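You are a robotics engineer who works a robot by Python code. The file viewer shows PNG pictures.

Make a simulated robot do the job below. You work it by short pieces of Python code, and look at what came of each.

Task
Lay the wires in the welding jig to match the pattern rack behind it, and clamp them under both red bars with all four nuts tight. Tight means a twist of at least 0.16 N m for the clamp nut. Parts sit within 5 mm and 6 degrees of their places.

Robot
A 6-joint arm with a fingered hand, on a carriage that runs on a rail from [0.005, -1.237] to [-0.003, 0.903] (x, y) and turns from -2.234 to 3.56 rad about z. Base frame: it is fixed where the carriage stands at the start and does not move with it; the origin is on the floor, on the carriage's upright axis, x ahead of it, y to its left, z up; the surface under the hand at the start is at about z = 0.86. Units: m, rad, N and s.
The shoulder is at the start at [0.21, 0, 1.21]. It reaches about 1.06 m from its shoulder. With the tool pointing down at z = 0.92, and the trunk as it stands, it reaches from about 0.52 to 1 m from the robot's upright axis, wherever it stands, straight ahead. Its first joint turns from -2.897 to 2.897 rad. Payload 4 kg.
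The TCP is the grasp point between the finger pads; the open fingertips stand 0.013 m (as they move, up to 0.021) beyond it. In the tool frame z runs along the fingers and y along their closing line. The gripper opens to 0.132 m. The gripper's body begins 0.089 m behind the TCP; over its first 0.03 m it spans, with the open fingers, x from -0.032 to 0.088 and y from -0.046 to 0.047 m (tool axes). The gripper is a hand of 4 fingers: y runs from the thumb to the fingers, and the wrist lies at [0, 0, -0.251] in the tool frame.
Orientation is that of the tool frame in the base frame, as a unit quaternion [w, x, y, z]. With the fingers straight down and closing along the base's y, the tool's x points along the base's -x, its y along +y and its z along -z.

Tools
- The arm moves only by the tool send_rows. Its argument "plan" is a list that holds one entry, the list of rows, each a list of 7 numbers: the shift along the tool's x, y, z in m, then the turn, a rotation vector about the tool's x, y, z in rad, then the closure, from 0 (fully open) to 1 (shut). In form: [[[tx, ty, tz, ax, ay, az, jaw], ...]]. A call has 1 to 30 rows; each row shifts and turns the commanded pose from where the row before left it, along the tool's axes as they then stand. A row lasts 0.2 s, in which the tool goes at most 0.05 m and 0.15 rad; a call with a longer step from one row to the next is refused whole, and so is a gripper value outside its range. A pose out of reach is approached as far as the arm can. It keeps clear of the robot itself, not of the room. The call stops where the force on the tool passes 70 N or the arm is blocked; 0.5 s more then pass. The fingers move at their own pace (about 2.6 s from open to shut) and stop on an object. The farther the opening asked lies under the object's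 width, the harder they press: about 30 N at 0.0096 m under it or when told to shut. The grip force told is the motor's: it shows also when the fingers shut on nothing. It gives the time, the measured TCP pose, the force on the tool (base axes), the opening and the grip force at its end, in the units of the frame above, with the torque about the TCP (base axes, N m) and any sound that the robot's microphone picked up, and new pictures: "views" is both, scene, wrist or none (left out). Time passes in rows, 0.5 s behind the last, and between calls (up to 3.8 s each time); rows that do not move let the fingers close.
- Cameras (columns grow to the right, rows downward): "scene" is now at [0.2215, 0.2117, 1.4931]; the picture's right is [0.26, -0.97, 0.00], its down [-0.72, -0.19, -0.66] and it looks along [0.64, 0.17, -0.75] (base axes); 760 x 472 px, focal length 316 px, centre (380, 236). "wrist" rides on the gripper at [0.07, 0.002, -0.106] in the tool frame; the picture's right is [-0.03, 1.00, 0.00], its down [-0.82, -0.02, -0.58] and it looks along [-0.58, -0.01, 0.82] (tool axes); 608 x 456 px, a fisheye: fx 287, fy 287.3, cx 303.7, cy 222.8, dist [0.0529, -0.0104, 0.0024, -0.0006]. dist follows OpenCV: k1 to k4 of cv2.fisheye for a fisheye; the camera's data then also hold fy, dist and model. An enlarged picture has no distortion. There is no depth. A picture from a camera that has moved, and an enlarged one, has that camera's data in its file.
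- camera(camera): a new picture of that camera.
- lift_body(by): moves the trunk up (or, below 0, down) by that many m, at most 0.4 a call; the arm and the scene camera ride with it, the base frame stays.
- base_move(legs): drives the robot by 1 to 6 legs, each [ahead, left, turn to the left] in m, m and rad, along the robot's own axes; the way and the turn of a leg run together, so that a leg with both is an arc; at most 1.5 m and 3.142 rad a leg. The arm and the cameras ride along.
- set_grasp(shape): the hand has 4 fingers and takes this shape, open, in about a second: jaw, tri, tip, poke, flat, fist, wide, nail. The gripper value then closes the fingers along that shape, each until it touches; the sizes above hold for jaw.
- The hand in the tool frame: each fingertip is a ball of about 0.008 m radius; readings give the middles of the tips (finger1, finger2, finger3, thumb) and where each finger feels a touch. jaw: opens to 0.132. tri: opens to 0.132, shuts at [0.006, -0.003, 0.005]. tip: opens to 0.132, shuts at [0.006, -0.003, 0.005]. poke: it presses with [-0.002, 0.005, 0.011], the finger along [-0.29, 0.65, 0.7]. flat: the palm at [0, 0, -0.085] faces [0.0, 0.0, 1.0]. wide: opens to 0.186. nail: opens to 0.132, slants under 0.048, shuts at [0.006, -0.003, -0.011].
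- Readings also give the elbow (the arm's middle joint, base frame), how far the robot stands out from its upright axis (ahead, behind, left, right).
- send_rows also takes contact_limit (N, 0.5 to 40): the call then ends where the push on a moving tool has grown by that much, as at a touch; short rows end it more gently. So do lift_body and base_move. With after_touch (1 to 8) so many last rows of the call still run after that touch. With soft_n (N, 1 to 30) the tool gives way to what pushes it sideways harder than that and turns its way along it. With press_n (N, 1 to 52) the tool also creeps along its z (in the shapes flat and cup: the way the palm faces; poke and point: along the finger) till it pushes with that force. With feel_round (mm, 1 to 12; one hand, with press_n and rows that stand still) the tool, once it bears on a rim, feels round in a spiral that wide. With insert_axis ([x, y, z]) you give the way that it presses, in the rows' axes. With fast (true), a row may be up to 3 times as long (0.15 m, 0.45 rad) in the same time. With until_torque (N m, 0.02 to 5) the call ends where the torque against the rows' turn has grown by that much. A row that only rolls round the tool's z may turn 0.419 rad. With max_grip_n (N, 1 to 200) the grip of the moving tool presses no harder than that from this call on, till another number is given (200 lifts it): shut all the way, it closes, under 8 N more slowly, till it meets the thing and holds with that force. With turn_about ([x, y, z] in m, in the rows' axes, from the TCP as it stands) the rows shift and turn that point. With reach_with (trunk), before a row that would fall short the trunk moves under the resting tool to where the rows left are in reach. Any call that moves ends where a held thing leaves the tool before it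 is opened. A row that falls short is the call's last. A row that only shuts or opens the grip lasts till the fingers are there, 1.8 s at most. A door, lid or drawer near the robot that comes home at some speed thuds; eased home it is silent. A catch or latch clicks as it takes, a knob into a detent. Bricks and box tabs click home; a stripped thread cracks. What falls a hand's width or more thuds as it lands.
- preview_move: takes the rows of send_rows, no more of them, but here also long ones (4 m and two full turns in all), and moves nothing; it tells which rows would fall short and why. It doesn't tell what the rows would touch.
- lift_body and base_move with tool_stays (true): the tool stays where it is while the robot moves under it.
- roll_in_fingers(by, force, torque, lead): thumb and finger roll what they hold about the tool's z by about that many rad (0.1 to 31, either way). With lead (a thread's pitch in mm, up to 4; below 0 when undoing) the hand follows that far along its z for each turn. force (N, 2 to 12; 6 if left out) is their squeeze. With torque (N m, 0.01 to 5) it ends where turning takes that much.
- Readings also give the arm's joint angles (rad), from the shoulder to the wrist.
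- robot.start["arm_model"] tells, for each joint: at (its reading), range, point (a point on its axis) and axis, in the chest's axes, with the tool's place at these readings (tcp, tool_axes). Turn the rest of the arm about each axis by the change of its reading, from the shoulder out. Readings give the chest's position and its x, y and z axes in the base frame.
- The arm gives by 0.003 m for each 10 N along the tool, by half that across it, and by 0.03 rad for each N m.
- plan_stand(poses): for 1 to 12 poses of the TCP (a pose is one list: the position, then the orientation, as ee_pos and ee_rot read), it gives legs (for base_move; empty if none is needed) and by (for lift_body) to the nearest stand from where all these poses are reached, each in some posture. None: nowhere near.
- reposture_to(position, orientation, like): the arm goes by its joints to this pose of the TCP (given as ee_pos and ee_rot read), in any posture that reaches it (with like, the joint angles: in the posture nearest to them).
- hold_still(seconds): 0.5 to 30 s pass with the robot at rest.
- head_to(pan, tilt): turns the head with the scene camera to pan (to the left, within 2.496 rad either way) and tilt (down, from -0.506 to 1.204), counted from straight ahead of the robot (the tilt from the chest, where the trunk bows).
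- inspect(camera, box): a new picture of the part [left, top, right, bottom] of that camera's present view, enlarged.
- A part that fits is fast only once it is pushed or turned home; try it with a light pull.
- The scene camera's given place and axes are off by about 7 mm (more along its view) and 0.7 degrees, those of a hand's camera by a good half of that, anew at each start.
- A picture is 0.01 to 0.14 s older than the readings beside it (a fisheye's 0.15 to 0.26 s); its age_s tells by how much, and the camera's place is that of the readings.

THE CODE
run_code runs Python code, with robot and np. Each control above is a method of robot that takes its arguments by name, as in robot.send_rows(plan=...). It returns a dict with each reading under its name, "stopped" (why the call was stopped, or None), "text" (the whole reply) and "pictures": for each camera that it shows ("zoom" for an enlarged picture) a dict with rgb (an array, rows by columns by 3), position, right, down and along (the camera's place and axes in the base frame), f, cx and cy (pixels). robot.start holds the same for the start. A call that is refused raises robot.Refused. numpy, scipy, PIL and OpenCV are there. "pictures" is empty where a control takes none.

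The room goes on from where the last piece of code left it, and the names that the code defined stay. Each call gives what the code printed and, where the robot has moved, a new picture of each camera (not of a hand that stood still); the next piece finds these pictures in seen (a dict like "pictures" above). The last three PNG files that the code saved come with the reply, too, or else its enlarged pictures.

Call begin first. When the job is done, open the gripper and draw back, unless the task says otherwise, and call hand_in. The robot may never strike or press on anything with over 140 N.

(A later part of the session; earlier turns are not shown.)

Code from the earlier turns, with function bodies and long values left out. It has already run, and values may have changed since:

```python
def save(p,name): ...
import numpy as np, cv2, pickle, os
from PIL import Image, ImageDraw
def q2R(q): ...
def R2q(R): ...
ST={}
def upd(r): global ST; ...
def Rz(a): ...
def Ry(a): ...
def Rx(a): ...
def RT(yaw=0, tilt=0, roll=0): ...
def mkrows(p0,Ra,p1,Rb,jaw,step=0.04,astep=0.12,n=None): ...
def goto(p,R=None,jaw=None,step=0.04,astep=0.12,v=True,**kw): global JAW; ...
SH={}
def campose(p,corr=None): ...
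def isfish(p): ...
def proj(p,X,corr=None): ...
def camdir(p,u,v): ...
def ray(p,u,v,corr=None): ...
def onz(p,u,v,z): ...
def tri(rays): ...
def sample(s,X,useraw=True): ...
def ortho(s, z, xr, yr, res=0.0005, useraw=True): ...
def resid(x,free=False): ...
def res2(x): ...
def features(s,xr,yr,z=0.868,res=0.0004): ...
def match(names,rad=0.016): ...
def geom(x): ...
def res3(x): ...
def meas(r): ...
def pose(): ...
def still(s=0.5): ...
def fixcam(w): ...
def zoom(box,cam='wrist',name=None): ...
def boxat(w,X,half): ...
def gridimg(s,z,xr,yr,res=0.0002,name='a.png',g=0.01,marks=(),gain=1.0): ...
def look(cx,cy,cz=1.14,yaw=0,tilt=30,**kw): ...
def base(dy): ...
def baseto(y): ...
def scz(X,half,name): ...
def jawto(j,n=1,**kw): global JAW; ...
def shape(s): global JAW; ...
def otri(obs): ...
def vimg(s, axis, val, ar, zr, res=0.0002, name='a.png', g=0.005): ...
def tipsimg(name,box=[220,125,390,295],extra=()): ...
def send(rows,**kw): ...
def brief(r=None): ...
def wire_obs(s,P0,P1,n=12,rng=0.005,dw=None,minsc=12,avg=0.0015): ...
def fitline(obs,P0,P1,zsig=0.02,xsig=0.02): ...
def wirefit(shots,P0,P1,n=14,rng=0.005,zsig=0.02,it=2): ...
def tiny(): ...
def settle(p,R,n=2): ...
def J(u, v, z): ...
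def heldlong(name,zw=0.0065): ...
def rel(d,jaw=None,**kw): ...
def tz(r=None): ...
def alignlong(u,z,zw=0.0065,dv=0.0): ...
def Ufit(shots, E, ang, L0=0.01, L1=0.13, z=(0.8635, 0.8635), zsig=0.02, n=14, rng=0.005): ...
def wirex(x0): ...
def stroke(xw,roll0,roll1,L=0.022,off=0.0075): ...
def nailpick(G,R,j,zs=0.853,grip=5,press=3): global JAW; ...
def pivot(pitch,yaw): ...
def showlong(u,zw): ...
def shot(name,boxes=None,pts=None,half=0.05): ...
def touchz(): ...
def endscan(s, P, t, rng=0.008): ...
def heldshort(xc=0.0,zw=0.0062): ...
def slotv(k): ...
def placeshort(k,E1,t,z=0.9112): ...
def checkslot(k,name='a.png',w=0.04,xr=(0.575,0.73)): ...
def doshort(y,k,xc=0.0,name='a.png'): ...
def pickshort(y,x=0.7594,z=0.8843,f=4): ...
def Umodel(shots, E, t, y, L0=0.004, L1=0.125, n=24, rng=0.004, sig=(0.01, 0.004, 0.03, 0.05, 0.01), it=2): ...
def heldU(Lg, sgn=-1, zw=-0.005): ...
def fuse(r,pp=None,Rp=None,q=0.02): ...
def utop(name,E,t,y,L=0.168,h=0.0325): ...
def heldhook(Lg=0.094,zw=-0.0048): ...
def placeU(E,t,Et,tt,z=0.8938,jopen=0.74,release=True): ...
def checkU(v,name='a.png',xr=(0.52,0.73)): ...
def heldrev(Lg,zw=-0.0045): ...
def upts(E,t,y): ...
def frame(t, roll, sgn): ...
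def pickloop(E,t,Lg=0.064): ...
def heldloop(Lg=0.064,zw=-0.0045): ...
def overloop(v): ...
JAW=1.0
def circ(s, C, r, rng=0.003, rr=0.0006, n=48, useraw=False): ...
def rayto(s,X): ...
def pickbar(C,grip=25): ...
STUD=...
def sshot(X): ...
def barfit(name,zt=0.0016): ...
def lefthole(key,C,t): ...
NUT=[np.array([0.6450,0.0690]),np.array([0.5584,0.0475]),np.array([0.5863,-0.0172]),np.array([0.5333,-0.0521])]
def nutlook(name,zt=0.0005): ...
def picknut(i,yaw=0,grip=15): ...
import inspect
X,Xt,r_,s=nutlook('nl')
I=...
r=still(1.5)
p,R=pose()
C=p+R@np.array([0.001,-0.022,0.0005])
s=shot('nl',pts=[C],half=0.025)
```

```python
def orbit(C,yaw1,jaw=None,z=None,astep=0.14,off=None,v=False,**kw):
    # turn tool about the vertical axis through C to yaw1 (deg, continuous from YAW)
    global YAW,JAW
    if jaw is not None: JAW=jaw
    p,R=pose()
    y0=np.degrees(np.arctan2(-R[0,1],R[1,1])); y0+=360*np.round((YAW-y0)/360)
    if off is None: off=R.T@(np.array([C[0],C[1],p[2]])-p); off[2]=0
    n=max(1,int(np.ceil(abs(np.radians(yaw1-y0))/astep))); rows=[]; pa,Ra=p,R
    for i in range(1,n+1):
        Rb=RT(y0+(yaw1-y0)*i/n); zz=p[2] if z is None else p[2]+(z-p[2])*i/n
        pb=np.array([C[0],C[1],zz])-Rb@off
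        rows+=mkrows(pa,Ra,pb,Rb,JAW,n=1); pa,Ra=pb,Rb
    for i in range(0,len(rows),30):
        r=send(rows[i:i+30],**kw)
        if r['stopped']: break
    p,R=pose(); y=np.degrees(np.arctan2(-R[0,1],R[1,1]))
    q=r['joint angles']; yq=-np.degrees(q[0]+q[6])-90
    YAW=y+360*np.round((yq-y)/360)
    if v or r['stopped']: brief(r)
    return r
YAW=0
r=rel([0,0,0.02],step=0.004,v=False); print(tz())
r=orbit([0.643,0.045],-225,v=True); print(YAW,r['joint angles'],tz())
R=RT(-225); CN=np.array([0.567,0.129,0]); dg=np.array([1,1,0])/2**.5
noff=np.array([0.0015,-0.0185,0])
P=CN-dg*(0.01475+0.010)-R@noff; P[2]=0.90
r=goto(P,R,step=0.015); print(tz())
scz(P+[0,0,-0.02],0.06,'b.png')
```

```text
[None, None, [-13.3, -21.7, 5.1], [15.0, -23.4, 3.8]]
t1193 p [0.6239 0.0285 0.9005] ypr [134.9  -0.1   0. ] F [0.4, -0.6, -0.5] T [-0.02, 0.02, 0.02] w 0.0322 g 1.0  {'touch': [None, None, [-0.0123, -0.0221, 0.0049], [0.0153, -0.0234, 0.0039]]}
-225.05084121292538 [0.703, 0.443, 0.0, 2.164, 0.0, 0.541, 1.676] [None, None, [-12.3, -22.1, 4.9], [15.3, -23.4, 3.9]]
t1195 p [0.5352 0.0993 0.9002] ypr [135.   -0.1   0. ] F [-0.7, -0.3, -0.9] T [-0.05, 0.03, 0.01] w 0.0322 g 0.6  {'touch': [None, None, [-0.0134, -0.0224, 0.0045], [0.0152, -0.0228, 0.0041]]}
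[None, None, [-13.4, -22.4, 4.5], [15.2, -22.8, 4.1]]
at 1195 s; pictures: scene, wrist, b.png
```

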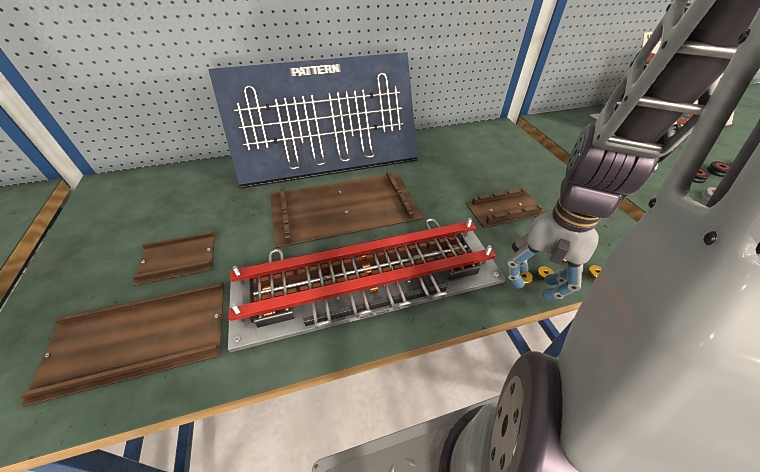

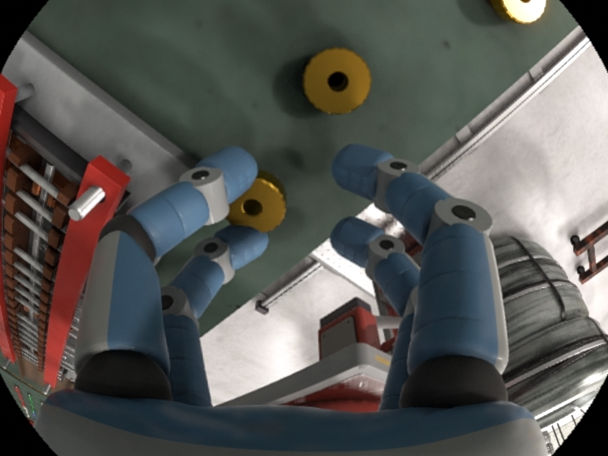

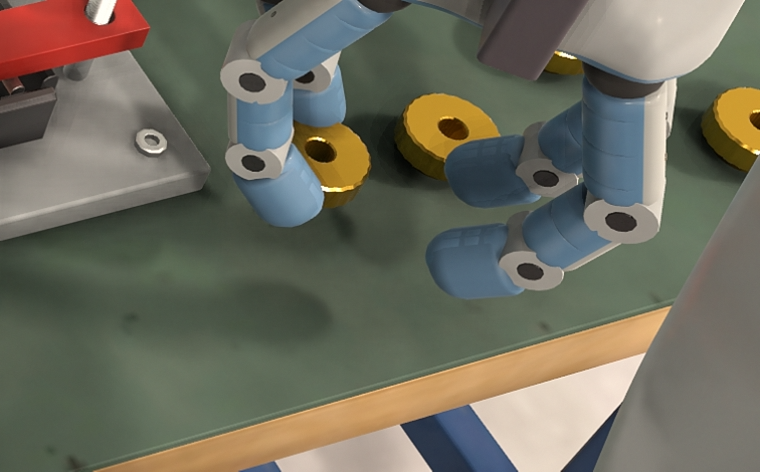

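```python
P[2]=0.8778
r=goto(P,R,step=0.003,contact_limit=3); print(tz())
for k in range(8):
    r=rel(dg*0.003 if k>1 else dg*0.004,step=0.002,contact_limit=6,v=False); r2=still(0.5); print(k,pose()[0],r2['mean force'],tz())
    if r['stopped'] or all(t is None for t in tz()): break
scz(pose()[0]+[0.01,0.01,0],0.06,'b.png')
```

```text
t1197 p [0.5352 0.0995 0.8778] ypr [135.   -0.1   0. ] F [0.4, 0.2, 1.6] T [0.02, 0.0, -0.03] w 0.0324 g 0.6  {'touch': [None, None, [-0.0132, -0.0236, 0.0043], [0.0151, -0.0234, 0.0036]]}
[None, None, [-13.2, -23.6, 4.3], [15.1, -23.4, 3.6]]
0 [0.5378 0.1023 0.8777] [-0.11, -0.44, 0.15] [None, None, [-12.9, -21.8, 5.4], [15.1, -23.1, 3.8]]
1 [0.5405 0.1051 0.8778] [-0.76, -0.13, 0.64] [None, None, [-13.4, -22.0, 5.4], [15.1, -23.3, 4.0]]
2 [0.5426 0.1071 0.8778] [-0.57, -0.39, 0.77] [None, None, [-12.9, -22.2, 5.0], [15.8, -23.7, 4.4]]
3 [0.5446 0.1091 0.8778] [-1.99, -2.49, 0.13] [None, None, [-12.5, -21.2, 4.5], [15.3, -20.8, 2.5]]
4 [0.5467 0.1112 0.8778] [0.44, 0.04, 0.28] None
Traceback (most recent call last):
  File "code116", line 5, in <module>
    if r['stopped'] or all(t is None for t in tz()): break
                                              ~~^^
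TypeError: 'NoneType' object is not iterable
at 1203 s; pictures: scene, wrist
```

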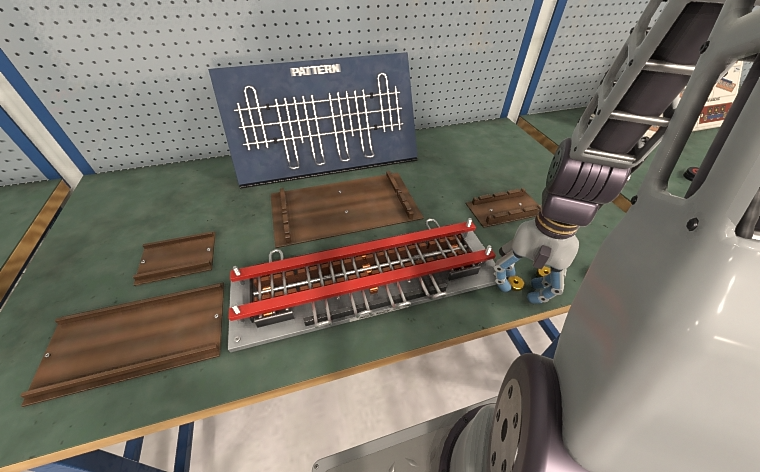

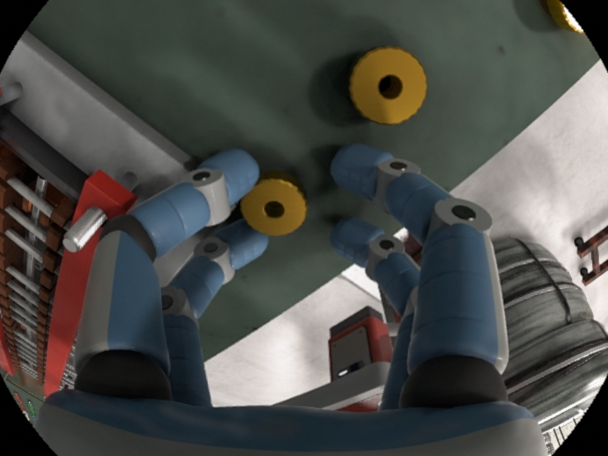

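```python
r=rel(dg*0.001+[0,0,0.004],step=0.002,contact_limit=3); r=rel([0,0,0.02],step=0.004); r=rel([0,0,0.05],step=0.02)
p,R=pose(); C=np.array([0.554,0.117,0.8765]); s=shot('nl',pts=[C],half=0.03); save(s['tiles'][0],'a.png')
X,r_,I=circ(s,C,0.0043,rng=0.006,rr=0.0002); print(X,r_); NUT[0]=X[:2].copy() if isinstance(NUT[0],np.ndarray) else tuple(X[:2])
r=rel([0.05,-0.05,0.03],step=0.02)
r=orbit(pose()[0],-90,v=True)
shape('tip'); r=jawto(0.78,6); print(ST['fingertips'],ST['joint angles'],ST['gripper_width'])
try:
    r=upd(robot.roll_in_fingers(by=1.0)); print(r['text'])
except Exception as e: print('refused',e)
```

```text
t1204 p [0.5473 0.112  0.8817] ypr [134.9  -0.2   0. ] F [0.4, -0.3, 0.4] T [-0.02, -0.02, -0.01] w 0.034 g 0.1  
t1206 p [0.5472 0.112  0.9016] ypr [134.9  -0.2   0. ] F [0.0, -0.3, 0.2] T [-0.01, -0.03, 0.01] w 0.0344 g 0.0  
t1207 p [0.547  0.1117 0.9515] ypr [134.9  -0.2   0. ] F [0.2, 0.1, -0.5] T [0.03, -0.01, -0.05] w 0.0344 g 0.0  
[0.5552 0.1187 0.8765] 0.004300000000000001
t1208 p [0.5968 0.0617 0.9817] ypr [135.   -0.2   0. ] F [0.2, -0.6, -0.2] T [-0.01, 0.03, 0.02] w 0.0344 g 0.1  
t1212 p [0.597  0.0618 0.9819] ypr [-89.9  -0.1   0. ] F [-0.4, 0.6, 1.4] T [-0.01, 0.01, -0.01] w 0.0344 g 0.1  
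[[0.0182, 0.0223, 0.0051], [-0.0177, 0.0223, 0.0041], [-0.0176, -0.0215, 0.0044], [0.0179, -0.0215, 0.005]] [0.679, 0.211, 0.0, 2.231, -0.003, 0.695, -0.663] 0.0285
t: 1220.4
ee_pos: [0.5974, 0.0619, 0.9826]
ee_rot: [0.002, 0.706, 0.708, 0.0]
contact_force: [1.4, 0.9, -0.1]
mean force: [0.11, -0.07, 0.01]
wrist_torque: [0.02, -0.05, 0.01]
gripper_width: 0.0001
grasp_force: 9.2
shape: tip
fingertips: [[0.0173, 0.0076, 0.0048], [-0.0177, 0.0044, 0.0042], [-0.0178, -0.0055, 0.0056], [0.0189, -0.0041, 0.0051]]
joint angles: [0.679, 0.211, 0.0, 2.231, -0.003, 0.695, -0.663]
elbow: [0.3815, 0.2309, 1.4937]
trunk travel left (down, up): [-0.404, 0.224]
robot x, y, heading: [-0.0036, 0.2996, 0.022]
stands out: [0.658, 0.3, 0.831, 1.772]
chest position: [0.2794, 0.3089, 1.0883]
chest axes: [[0.9998, 0.0181, 0.0], [-0.0181, 0.9998, 0.0], [0.0, 0.0, 1.0]]
head pan, tilt: [-0.302, 0.799]
fingers rolled: 0.0
strokes: 0
stopped: the jaws are shut, and hold nothing
at 1220 s; pictures: scene, wrist, a.png
```

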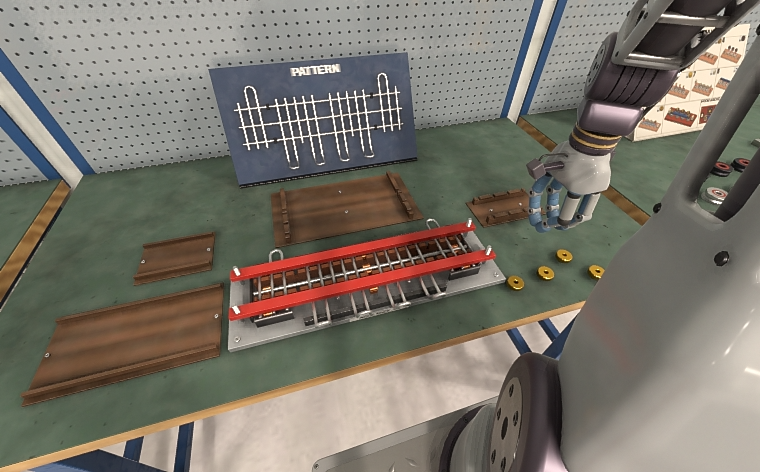

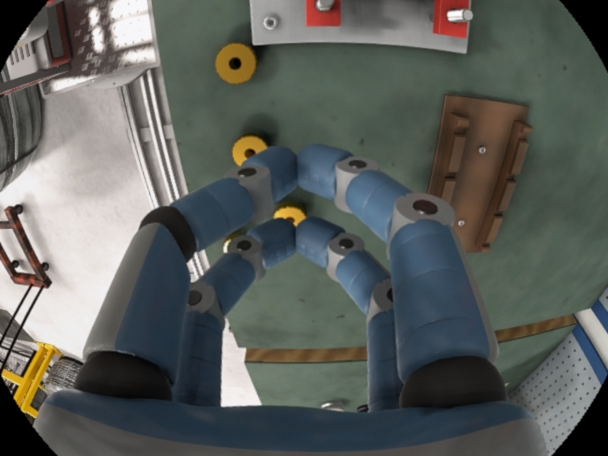

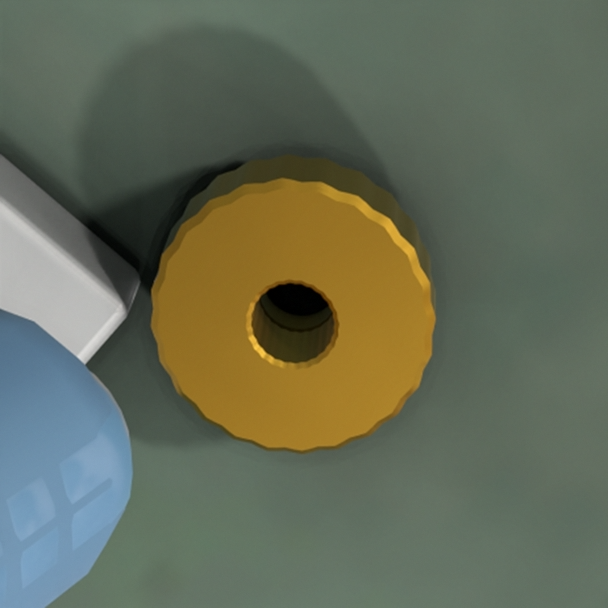

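```python
shape('jaw'); JO=0.70; jawto(JO,4,max_grip_n=15)
OFF=np.array([0.0182,0.0,0.0])
def pick2(i,yaw,grip=12,z=0.8772):
    global YAW
    R=RT(yaw); N=np.array([*NUT[i],z])
    orbit(pose()[0],yaw,jaw=JO)
    goto(N-R@OFF+[0,0,0.06],R,jaw=JO,step=0.03,v=False); settle(N-R@OFF+[0,0,0.028],R,2)
    s=shot('np',pts=[[*NUT[i],0.8765]],half=0.025); X,r_,I=circ(s,np.array([*NUT[i],0.8765]),0.0043,rng=0.004,rr=0.0002); print('nut seen',X,r_)
    N[:2]=X[:2]; P=N-R@OFF
    goto(P+[0,0,0.02],R,v=False); r=goto(P,R,step=0.002,contact_limit=2.5)
    if r['stopped']: print(tz()); return False
    print('before',nutlook2()[1]*1000)
    r=jawto(0.85,4,max_grip_n=grip); brief(r); print(r['fingertips'])
    print('on bench',nutlook2()[1]*1000)
    r=rel([0,0,0.012],step=0.003,v=False); r=still(2); print(r['mean force'],r['gripper_width'],tz())
    X,Xt,r_,s=nutlook2(); print('in hand',Xt*1000,r_); save(s['tiles'][0],'a.png'); return True
def nutlook2(zt=0.0005):
    p,R=pose(); C=p+R@(OFF+[0,0,zt]); s=shot('nl',pts=[C],half=0.025)
    X,r_,I=circ(s,C,0.0043,rng=0.003,rr=0.0002); return X,R.T@(X-p),r_,s
pick2(0,-165)
scz(pose()[0],0.05,'b.png')
```

```text
nut seen [0.5548 0.118  0.8765] 0.004300000000000001
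t1234 p [0.5373 0.1132 0.8773] ypr [-165.    0.   -0.] F [0.0, 1.3, -0.5] T [-0.03, 0.01, -0.01] w 0.0407 g 0.1  
before [18.9576 -0.0454  0.5005]
t1237 p [0.5373 0.1132 0.8773] ypr [-165.    0.   -0.] F [-0.1, 0.3, 0.6] T [0.02, 0.02, 0.03] w 0.0221 g 6.9  {'mean force': [-0.04, 0.01, -0.08], 'touch': [[0.0172, 0.0154, 0.0048], None, None, [0.0183, -0.0149, 0.0044]]}
[[0.018, 0.0207, 0.0053], [-0.0175, 0.009, 0.0017], [-0.0184, -0.0089, 0.0021], [0.0172, -0.0195, 0.0046]]
on bench [18.9146  1.351   0.4997]
[0.0, -0.09, -0.45] 0.0224 [[17.2, 14.9, 4.8], None, None, [17.6, -13.5, 4.9]]
in hand [18.7036  1.2116  0.4992] 0.004500000000000001
at 1241 s; pictures: scene, wrist, a.png, b.png
```

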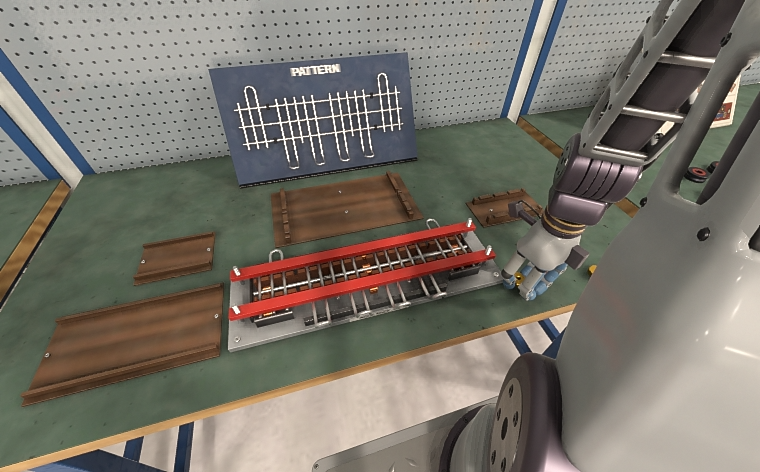

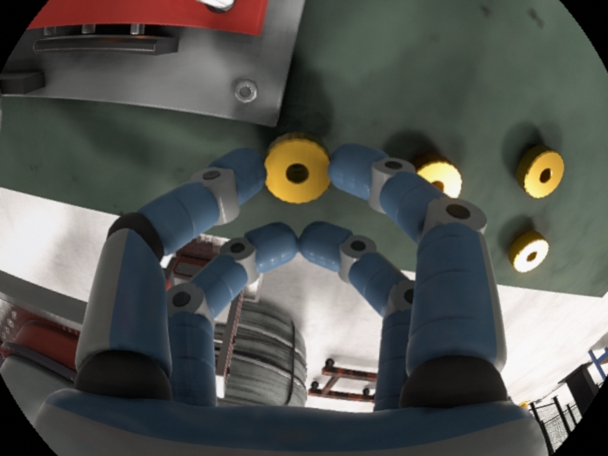

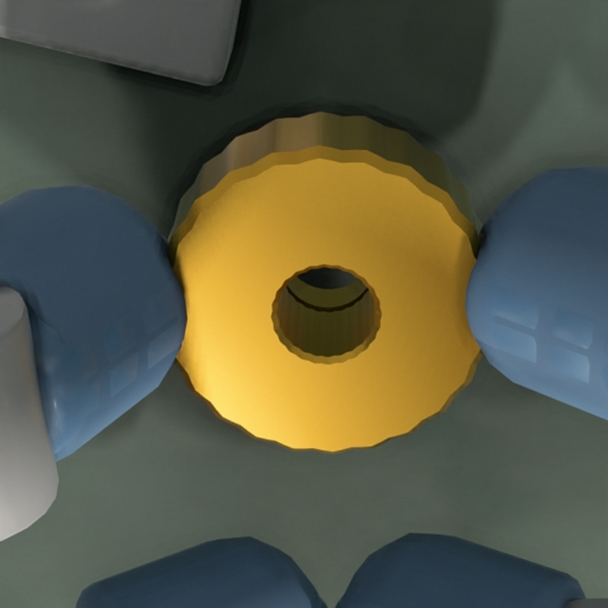

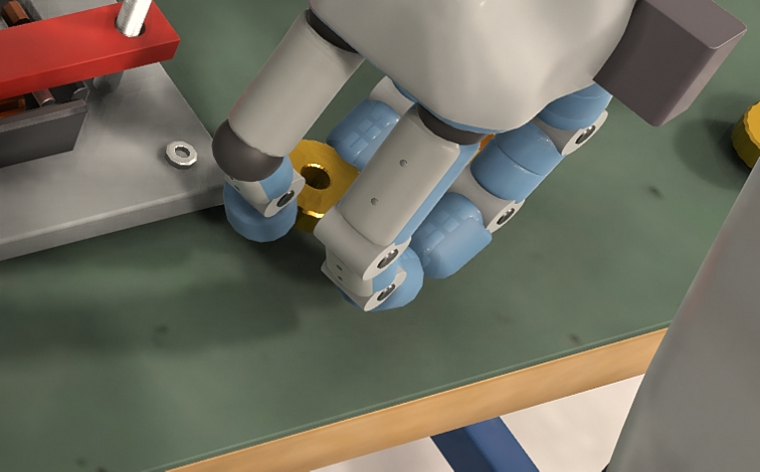

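```python
print(STUD, type(STUD))
r=rel([0,0,0.075],step=0.015)
S=np.array([0.6942,0.1535,0.920])
p,R=pose()
goto(np.array([S[0],S[1],0.965])-R@OFF,R,step=0.02)
ims=[]
def studlook(S,yaw,h=0.945,d=0.026):
    orbit(S,yaw,off=OFF+[d,0,0],z=h); p,R=pose(); settle(p,R,1)
    s=shot('sl',pts=[S],half=0.03); X,r_,I=circ(s,S,0.003,rng=0.003,rr=0.0003); ims.append(I)
    print(yaw,'stud',X,r_,'nut',nutlook2()[1]*1000); return X,s
p,R=pose(); goto(np.array([S[0],S[1],0.950])-R@(OFF+[0.026,0,0]),R,step=0.01,v=False)
Xs=[]
for yw in (-140,-50,40):
    X,s=studlook(S,yw); Xs.append(X)
save(s['tiles'][0],'a.png'); Image.fromarray(np.hstack(ims)).save('b.png'); print(ST['joint angles'])
```

```text
{'Rn': array([0.6142, 0.1533, 0.92  ]), 'Rf': array([0.6942, 0.1535, 0.92  ]), 'Ln': array([0.6128, 0.6164, 0.92  ]), 'Lf': array([0.6928, 0.6166, 0.92  ])} <class 'dict'>
t1243 p [0.5374 0.1133 0.9642] ypr [-165.     0.1   -0.1] F [-1.1, -0.1, -0.6] T [-0.02, 0.04, 0.01] w 0.0195 g 4.0  {'touch': [[0.0179, 0.0157, 0.0061], None, None, [0.0178, -0.0138, 0.0053]]}
t1245 p [0.6768 0.1489 0.9649] ypr [-165.     0.1   -0.1] F [0.4, 0.1, -1.0] T [0.01, -0.03, -0.02] w 0.0209 g 3.7  {'touch': [[0.018, 0.0166, 0.0052], None, None, [0.0178, -0.0135, 0.0053]]}
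-140 stud [0.6942 0.1533 0.92  ] 0.003299999999999999 nut [19.0834  1.6839  0.4982]
-50 stud [0.6938 0.1561 0.92  ] 0.003299999999999999 nut [19.785  1.846  0.497]
40 stud [0.6917 0.1521 0.92  ] 0.003299999999999999 nut [19.7704  1.7374  0.4981]
[0.295, 0.393, 0.0, 2.075, 0.007, 0.674, -2.552]
at 1261 s; pictures: scene, wrist, a.png, b.png
```

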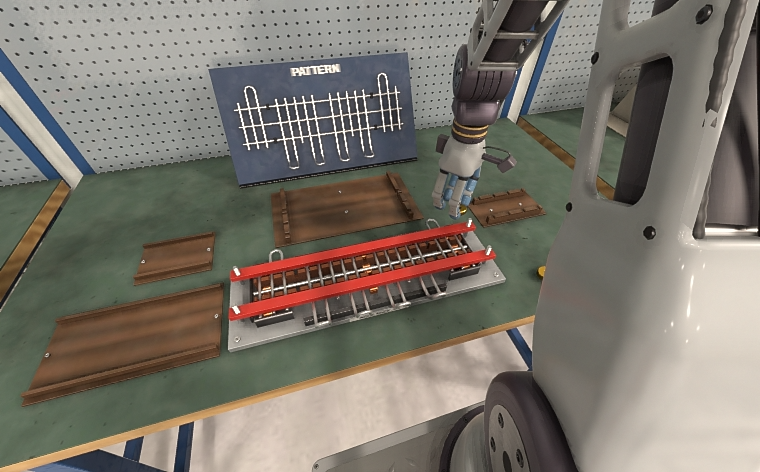

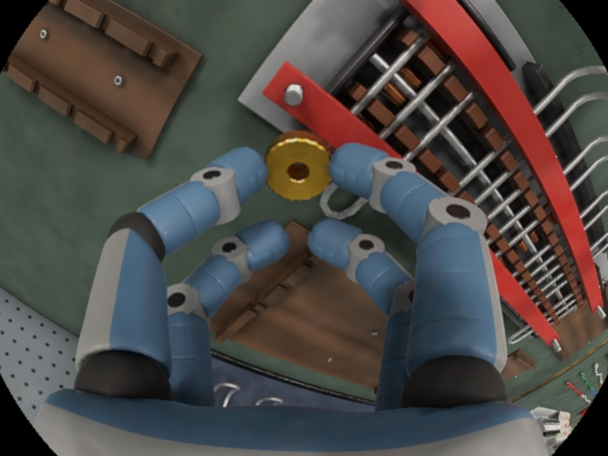

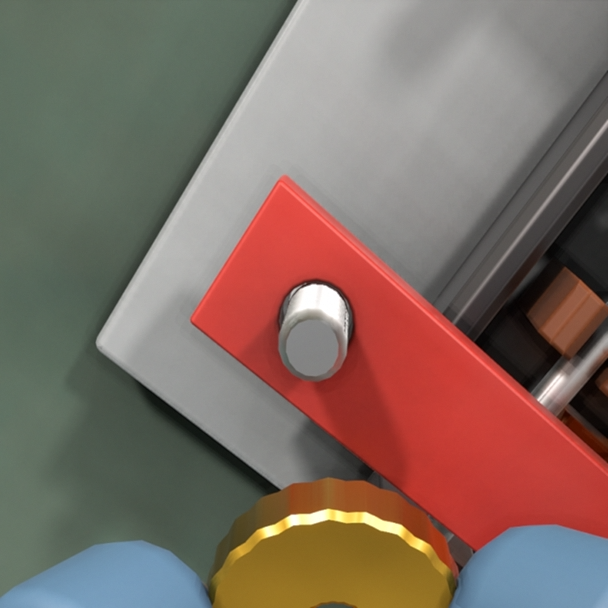

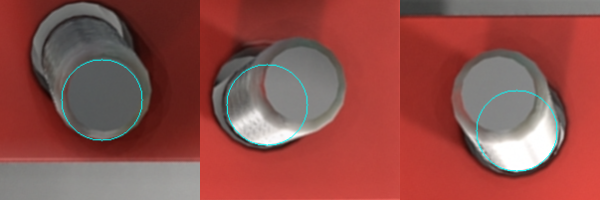

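```python
X,Xt,r_,s=nutlook2(); print(Xt*1000,ST['fingertips'],tz(),ST['gripper_width'],ST['grasp_force']); save(s['tiles'][0],'a.png')
p,R=pose(); scz(p+R@OFF,0.03,'b.png')
```

```text
[19.8733  1.6149  0.4979] [[0.0171, 0.0216, 0.0065], [-0.018, 0.0147, 0.0035], [-0.0184, -0.0149, 0.0035], [0.018, -0.0194, 0.006]] [[17.2, 14.3, 5.6], None, None, [18.0, -14.1, 6.3]] 0.0206 4.2
at 1261 s; pictures: scene, wrist, a.png, b.png
```

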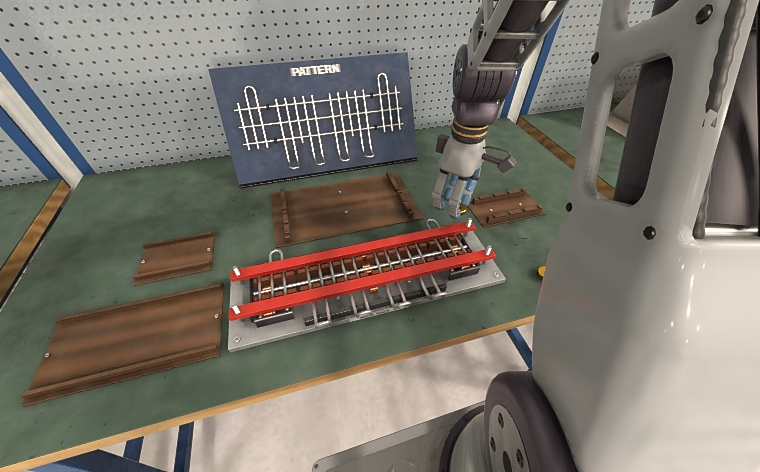

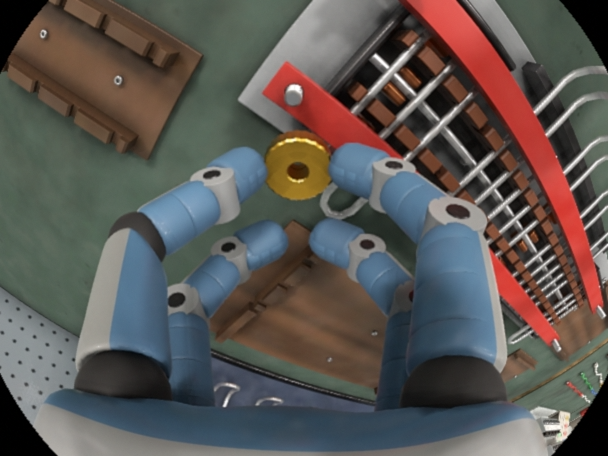

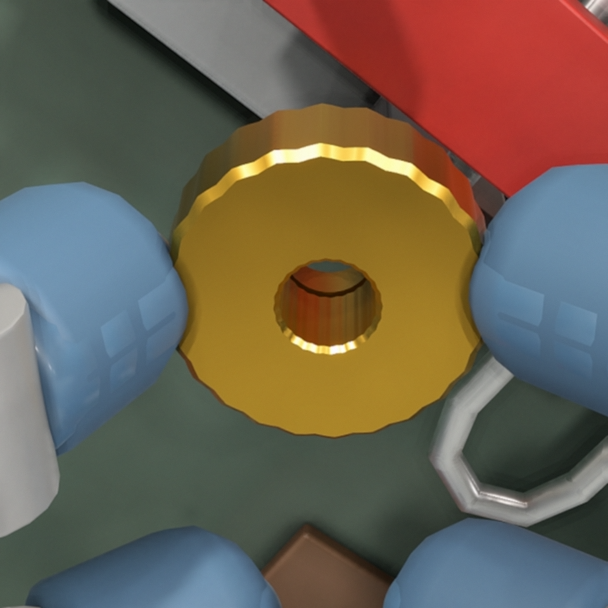

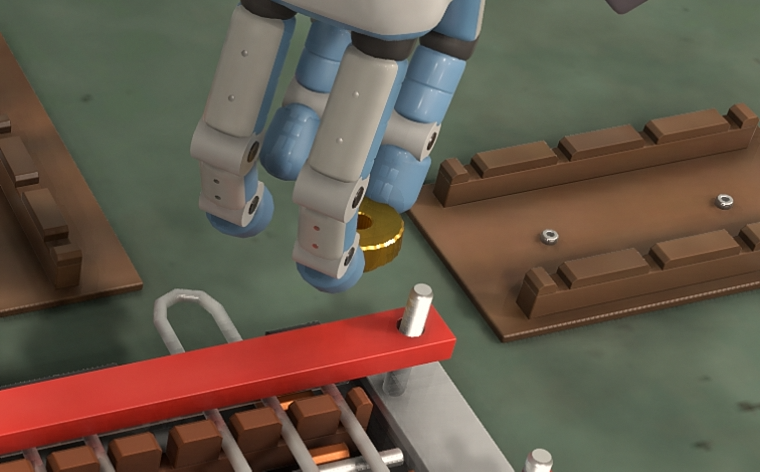

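```python
S=np.array([0.6947,0.1535,0.920])
R=RT(48); L=np.array([0.6942,0.205,0])
goto(L+[0,0,0.945]-R@OFF,R,step=0.02,v=False); YAW=48
goto(L+[0,0,0.925]-R@OFF,R,step=0.01,v=False)
r=goto(L+[0,0,0.914]-R@OFF,R,step=0.001,contact_limit=2.5); r=still(1); print(r['mean force'],tz())
X,Xt,r_,s=nutlook2(); print(Xt*1000); save(s['tiles'][0],'a.png')
r=jawto(1.0,5,max_grip_n=20); brief(r); print(r['fingertips'])
X,Xt,r_,s=nutlook2(); print(Xt*1000); save(s['tiles'][0],'b.png'); brief(ST)
```

```text
t1265 p [0.7063 0.2179 0.9222] ypr [48.  -0.1  0. ] F [-0.4, -0.3, 0.6] T [0.01, -0.02, 0.01] w 0.0213 g 4.9 STOP:stopped in row 6: the force on the tool changed by as much as was aske {'touch': [[0.018, 0.0159, 0.006], None, None, [0.0181, -0.0134, 0.0051]]}
[-0.32, -0.44, 0.69] [[17.8, 16.2, 5.3], None, None, [17.9, -13.0, 4.7]]
[19.473   1.6527  0.4978]
t1268 p [0.7063 0.2179 0.9222] ypr [48.  -0.1  0. ] F [-0.2, -0.2, -0.3] T [-0.01, -0.03, 0.01] w 0.0178 g 20.1  {'mean force': [0.02, -0.18, 0.5], 'touch': [[0.0176, 0.0158, 0.0053], None, None, [0.0188, -0.0126, 0.0053]]}
[[0.0183, 0.021, 0.006], [-0.0179, 0.005, 0.0004], [-0.0188, -0.0053, -0.0002], [0.0183, -0.0186, 0.0056]]
[19.4076  1.8193  0.498 ]
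t1269 p [0.7063 0.2179 0.9222] ypr [48.  -0.1  0. ] F [0.4, -1.0, 0.3] T [0.03, 0.01, 0.0] w 0.0178 g 20.0  {'mean force': [0.36, 0.26, 0.36], 'touch': [[0.0184, 0.0155, 0.0062], None, None, [0.0185, -0.0126, 0.0049]]}
at 1269 s; pictures: scene, wrist, a.png, b.png
```

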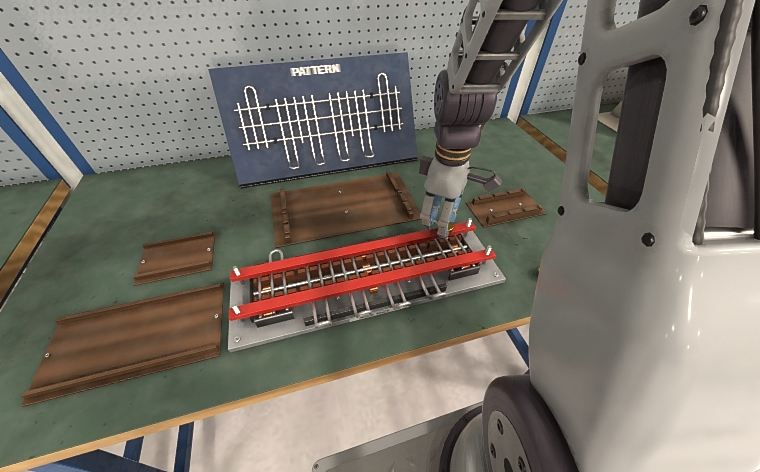

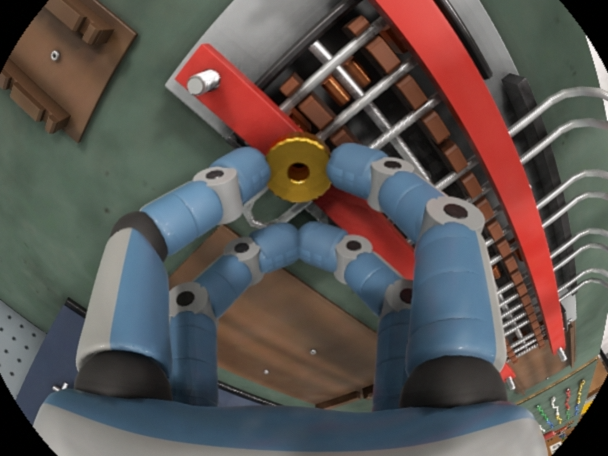

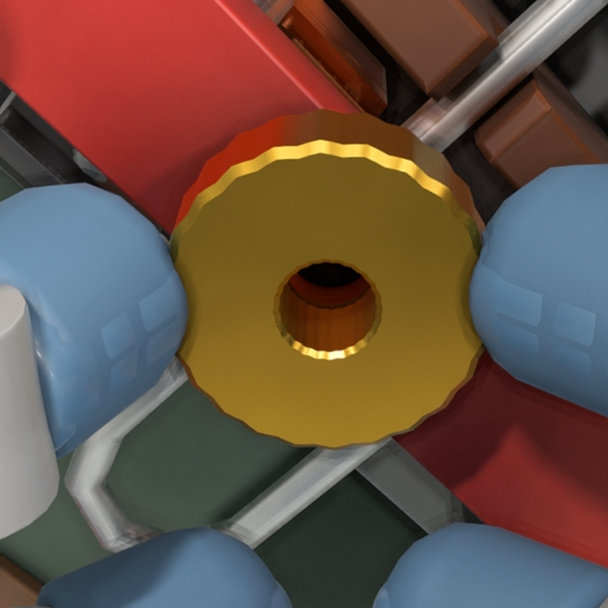

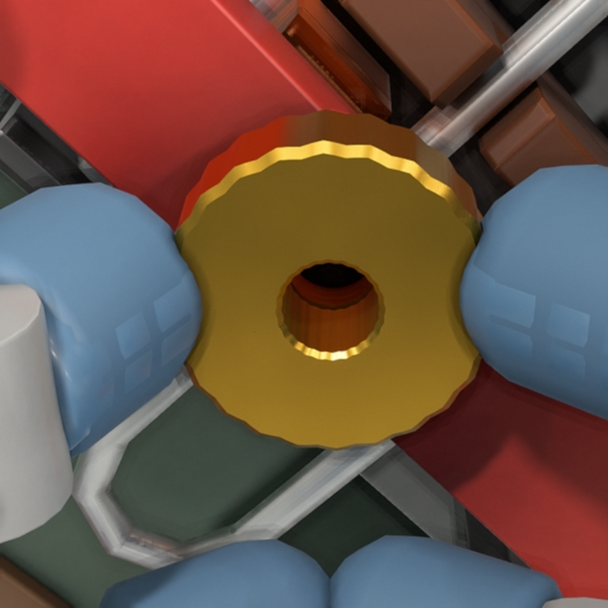

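```python
sA=SH['sl']; sB=SH['nl']
NO=np.array([0.0188,0.0014,0])
r=rel([0,0,0.024],step=0.006,v=False)
P=S-R@NO; P[2]=0.946
goto(P,R,step=0.015,v=False); settle(P,R,2)
X,Xt,r_,s=nutlook2(); print(Xt*1000,X); save(s['tiles'][0],'a.png')
r=goto(P-[0,0,0.020],R,step=0.0008,contact_limit=2); r=still(1.5); brief(r)
X,Xt,r_,s=nutlook2(); print(Xt*1000,X); save(s['tiles'][0],'b.png')
scz(S,0.03,'c.png')
```

```text
[19.515   1.9379  0.4996] [0.6939 0.1531 0.9454]
t1280 p [0.7074 0.1661 0.928 ] ypr [48.  -0.3  0.1] F [-1.0, -1.9, -2.1] T [0.03, -0.05, 0.0] w 0.0172 g 19.2 STOP:stopped in row 24: the force on the tool changed by as much as was ask {'touch': [[0.0178, 0.0166, 0.0062], None, None, [0.0179, -0.0123, 0.005]]}
t1281 p [0.7074 0.1661 0.928 ] ypr [48.  -0.3  0.1] F [-3.2, -2.7, -0.8] T [0.02, 0.01, -0.04] w 0.0171 g 19.8  {'mean force': [-2.59, -2.1, -0.54], 'touch': [[0.0186, 0.0159, 0.006], None, None, [0.0196, -0.0135, 0.0048]]}
[20.1337  2.0266  0.4906] [0.6924 0.1525 0.9274]
at 1282 s; pictures: scene, wrist, a.png, b.png, c.png
```

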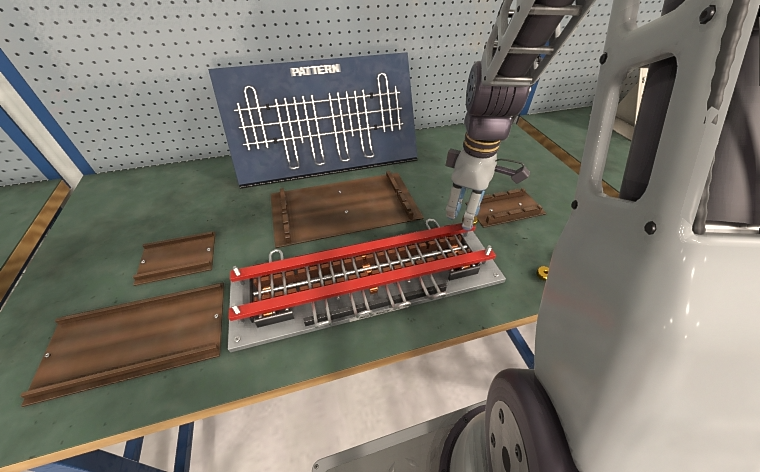

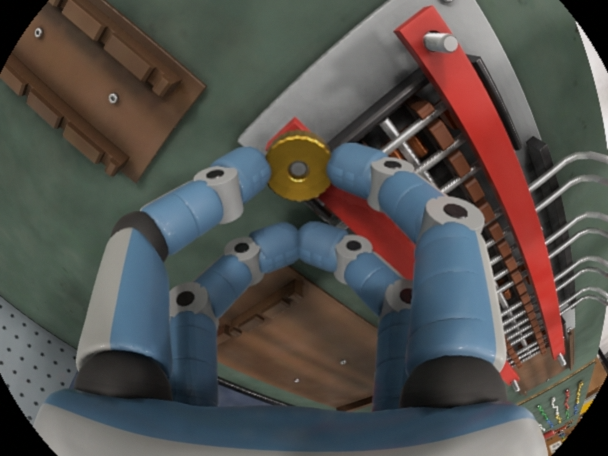

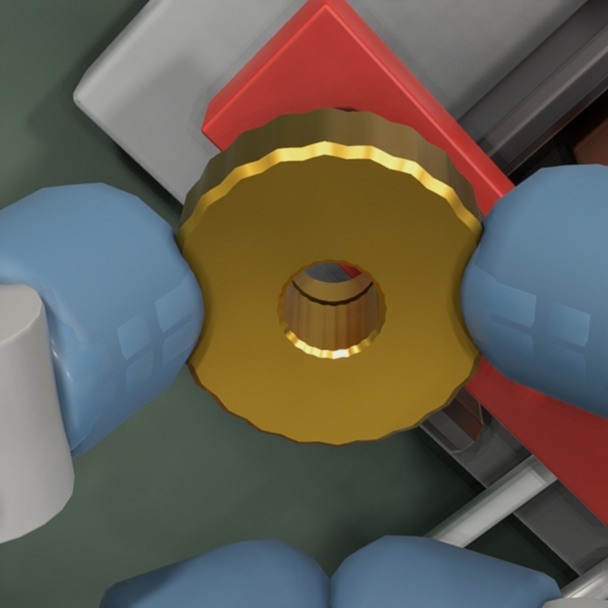

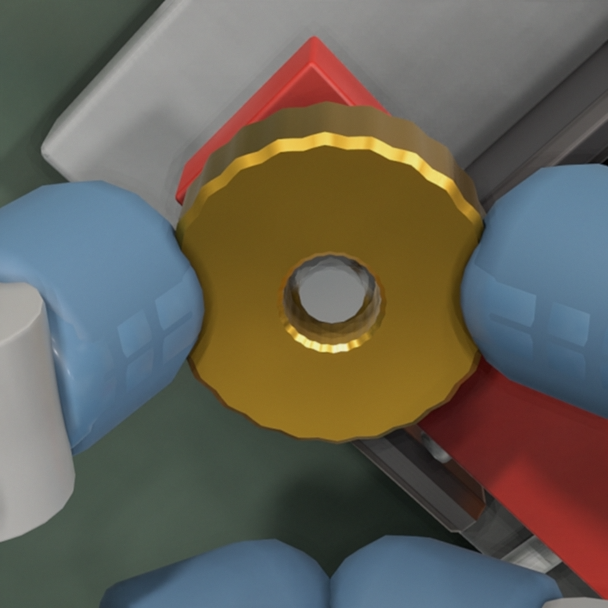

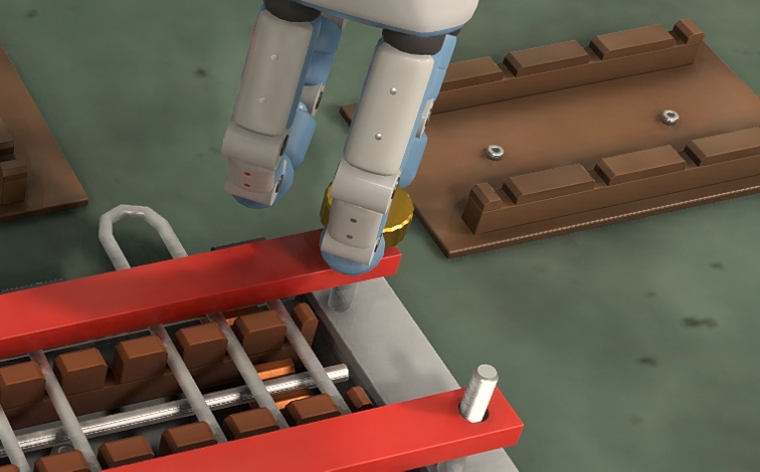

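```python
def ft(n=4,t=0.5):
    Fs=[];Ts=[]
    for i in range(n):
        r=still(t); Fs.append(r['mean force']); Ts.append(r['wrist_torque'])
    F=np.mean(Fs,0);T=np.mean(Ts,0); p,R=pose(); a=R@NO
    return F,T,T[2]-np.cross(a,F)[2]
for k in range(3):
    F,T,tq=ft(2); print(pose()[0],F,T,round(tq,3))
    if np.hypot(*F[:2])<0.8: break
    rel([F[0]*0.00025,F[1]*0.00025,0],v=False)
r=rel([0,0,-0.004],step=0.0005,contact_limit=2.5); F,T,tq=ft(2); print(pose()[0],F,T,round(tq,3),ST['fingertips'])
X,Xt,r_,s=nutlook2(); print(Xt*1000,X); save(s['tiles'][0],'a.png')
```

```text
[0.7074 0.1661 0.928 ] [-3.085 -2.33  -0.54 ] [0.    0.03  0.005] 0.013
[0.707  0.1658 0.9279] [-1.11  -1.58  -0.055] [0.   0.   0.01] 0.003
[0.707  0.1656 0.9278] [-0.415 -0.72  -0.18 ] [ 0.02   0.015 -0.02 ] -0.024
t1287 p [0.7073 0.166  0.9276] ypr [48.  -0.3  0.1] F [-1.0, 0.0, -0.6] T [-0.02, -0.01, 0.02] w 0.0172 g 19.5 STOP:stopped in row 4: the force on the tool changed by as much as was aske {'touch': [[0.0183, 0.0155, 0.0055], None, None, [0.0177, -0.0138, 0.0053]]}
[0.7073 0.166  0.9276] [0.12  0.155 0.64 ] [0.01 0.02 0.  ] 0.001 [[0.0183, 0.021, 0.006], [-0.0179, 0.005, 0.0004], [-0.0188, -0.0053, -0.0002], [0.0183, -0.0186, 0.0056]]
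[19.5153  1.9377  0.4962] [0.6928 0.1528 0.927 ]
at 1288 s; pictures: scene, wrist, a.png
```

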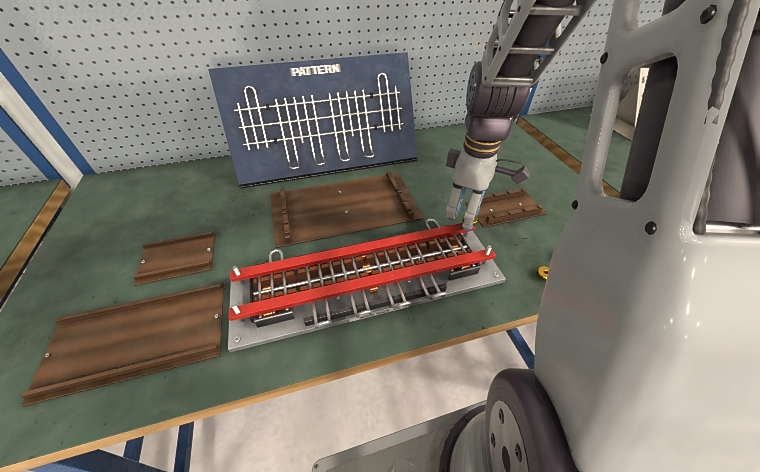

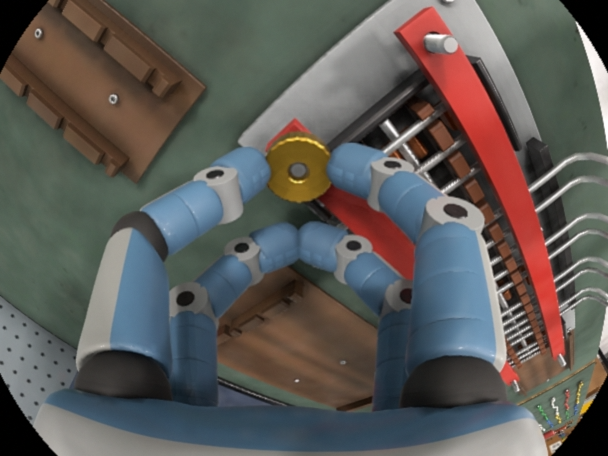

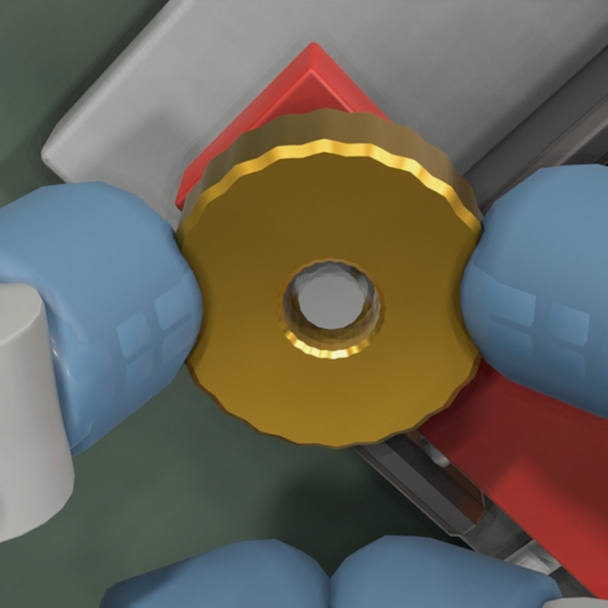

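```python
p,R=pose(); C=p+R@NO; print(C,YAW); z0=p[2]-0.0004; LOG=[]
for k in range(1,9):
    yw=48-40*k
    r=orbit(C,yw,off=NO.copy(),z=z0-0.0013*40*k/360,astep=0.1)
    F,T,tq=ft(2); LOG.append((yw,pose()[0].copy(),F)); print(yw,pose()[0],F,T,round(tq,3),ST.get('sound'),ST['joint angles'][6])
    if r['stopped'] or np.linalg.norm(F)>9 or abs(tq)>0.12: break
X,Xt,r_,s=nutlook2(); print(Xt*1000,X); save(s['tiles'][0],'a.png'); print(ST['text'])
```

```text
[0.6937 0.1529 0.9275] 48
8 [0.7125 0.1542 0.927 ] [-1.62   4.405  2.21 ] [ 0.05   0.05  -0.045] 0.04 None -2.053
-32 [0.7089 0.1418 0.9269] [-0.95   6.22   0.225] [ 0.08 -0.04 -0.05] 0.034 None -1.382
-72 [0.6982 0.1346 0.9267] [-1.475  7.015  0.32 ] [ 0.06  -0.015  0.035] 0.039 None -0.71
-112 [0.6853 0.136  0.9266] [ 3.61  7.79 -0.06] [ 0.04 -0.03  0.02] 0.016 None -0.023
-152 [0.6764 0.1453 0.9264] [3.45  6.25  0.145] [0.07 0.   0.06] -0.022 None 0.682
-192 [0.6756 0.1582 0.9263] [ 2.51   3.825 -0.685] [ 0.055 -0.025  0.12 ] 0.038 None 1.412
-232 [0.6832 0.1686 0.9262] [ 0.475  5.2   -0.305] [ 0.025 -0.025  0.095] 0.033 None 2.136
-272 [0.6957 0.1717 0.926 ] [ 1.165  4.345 -1.84 ] [ 0.065 -0.03   0.04 ] 0.027 None 2.859
[20.395  0.964  0.5  ] [0.6941 0.1513 0.9255]
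t: 1311.8
ee_pos: [0.6952, 0.1712, 0.9266]
ee_rot: [-0.001, -0.696, 0.718, 0.0]
contact_force: [1.3, 4.9, -1.0]
mean force: [1.46, 4.6, -2.41]
wrist_torque: [0.08, -0.01, 0.06]
gripper_width: 0.0176
grasp_force: 20.3
shape: jaw
fingertips: [[0.0178, 0.0198, 0.0063], [-0.0179, 0.005, 0.0004], [-0.0188, -0.0053, -0.0002], [0.018, -0.0193, 0.0058]]
touch: [[0.0184, 0.014, 0.0052], -, -, [0.0177, -0.0137, 0.0059]]
joint angles: [0.335, 0.379, 0.0, 2.169, -0.005, 0.593, 2.859]
elbow: [0.4645, 0.2502, 1.468]
trunk travel left (down, up): [-0.405, 0.224]
robot x, y, heading: [-0.0036, 0.2996, 0.022]
stands out: [0.755, 0.3, 0.831, 1.772]
chest position: [0.2795, 0.3091, 1.0883]
chest axes: [[0.9998, 0.0181, -0.0001], [-0.0181, 0.9998, -0.0001], [0.0001, 0.0001, 1.0]]
head pan, tilt: [-0.302, 0.799]
at 1312 s; pictures: scene, wrist, a.png
```

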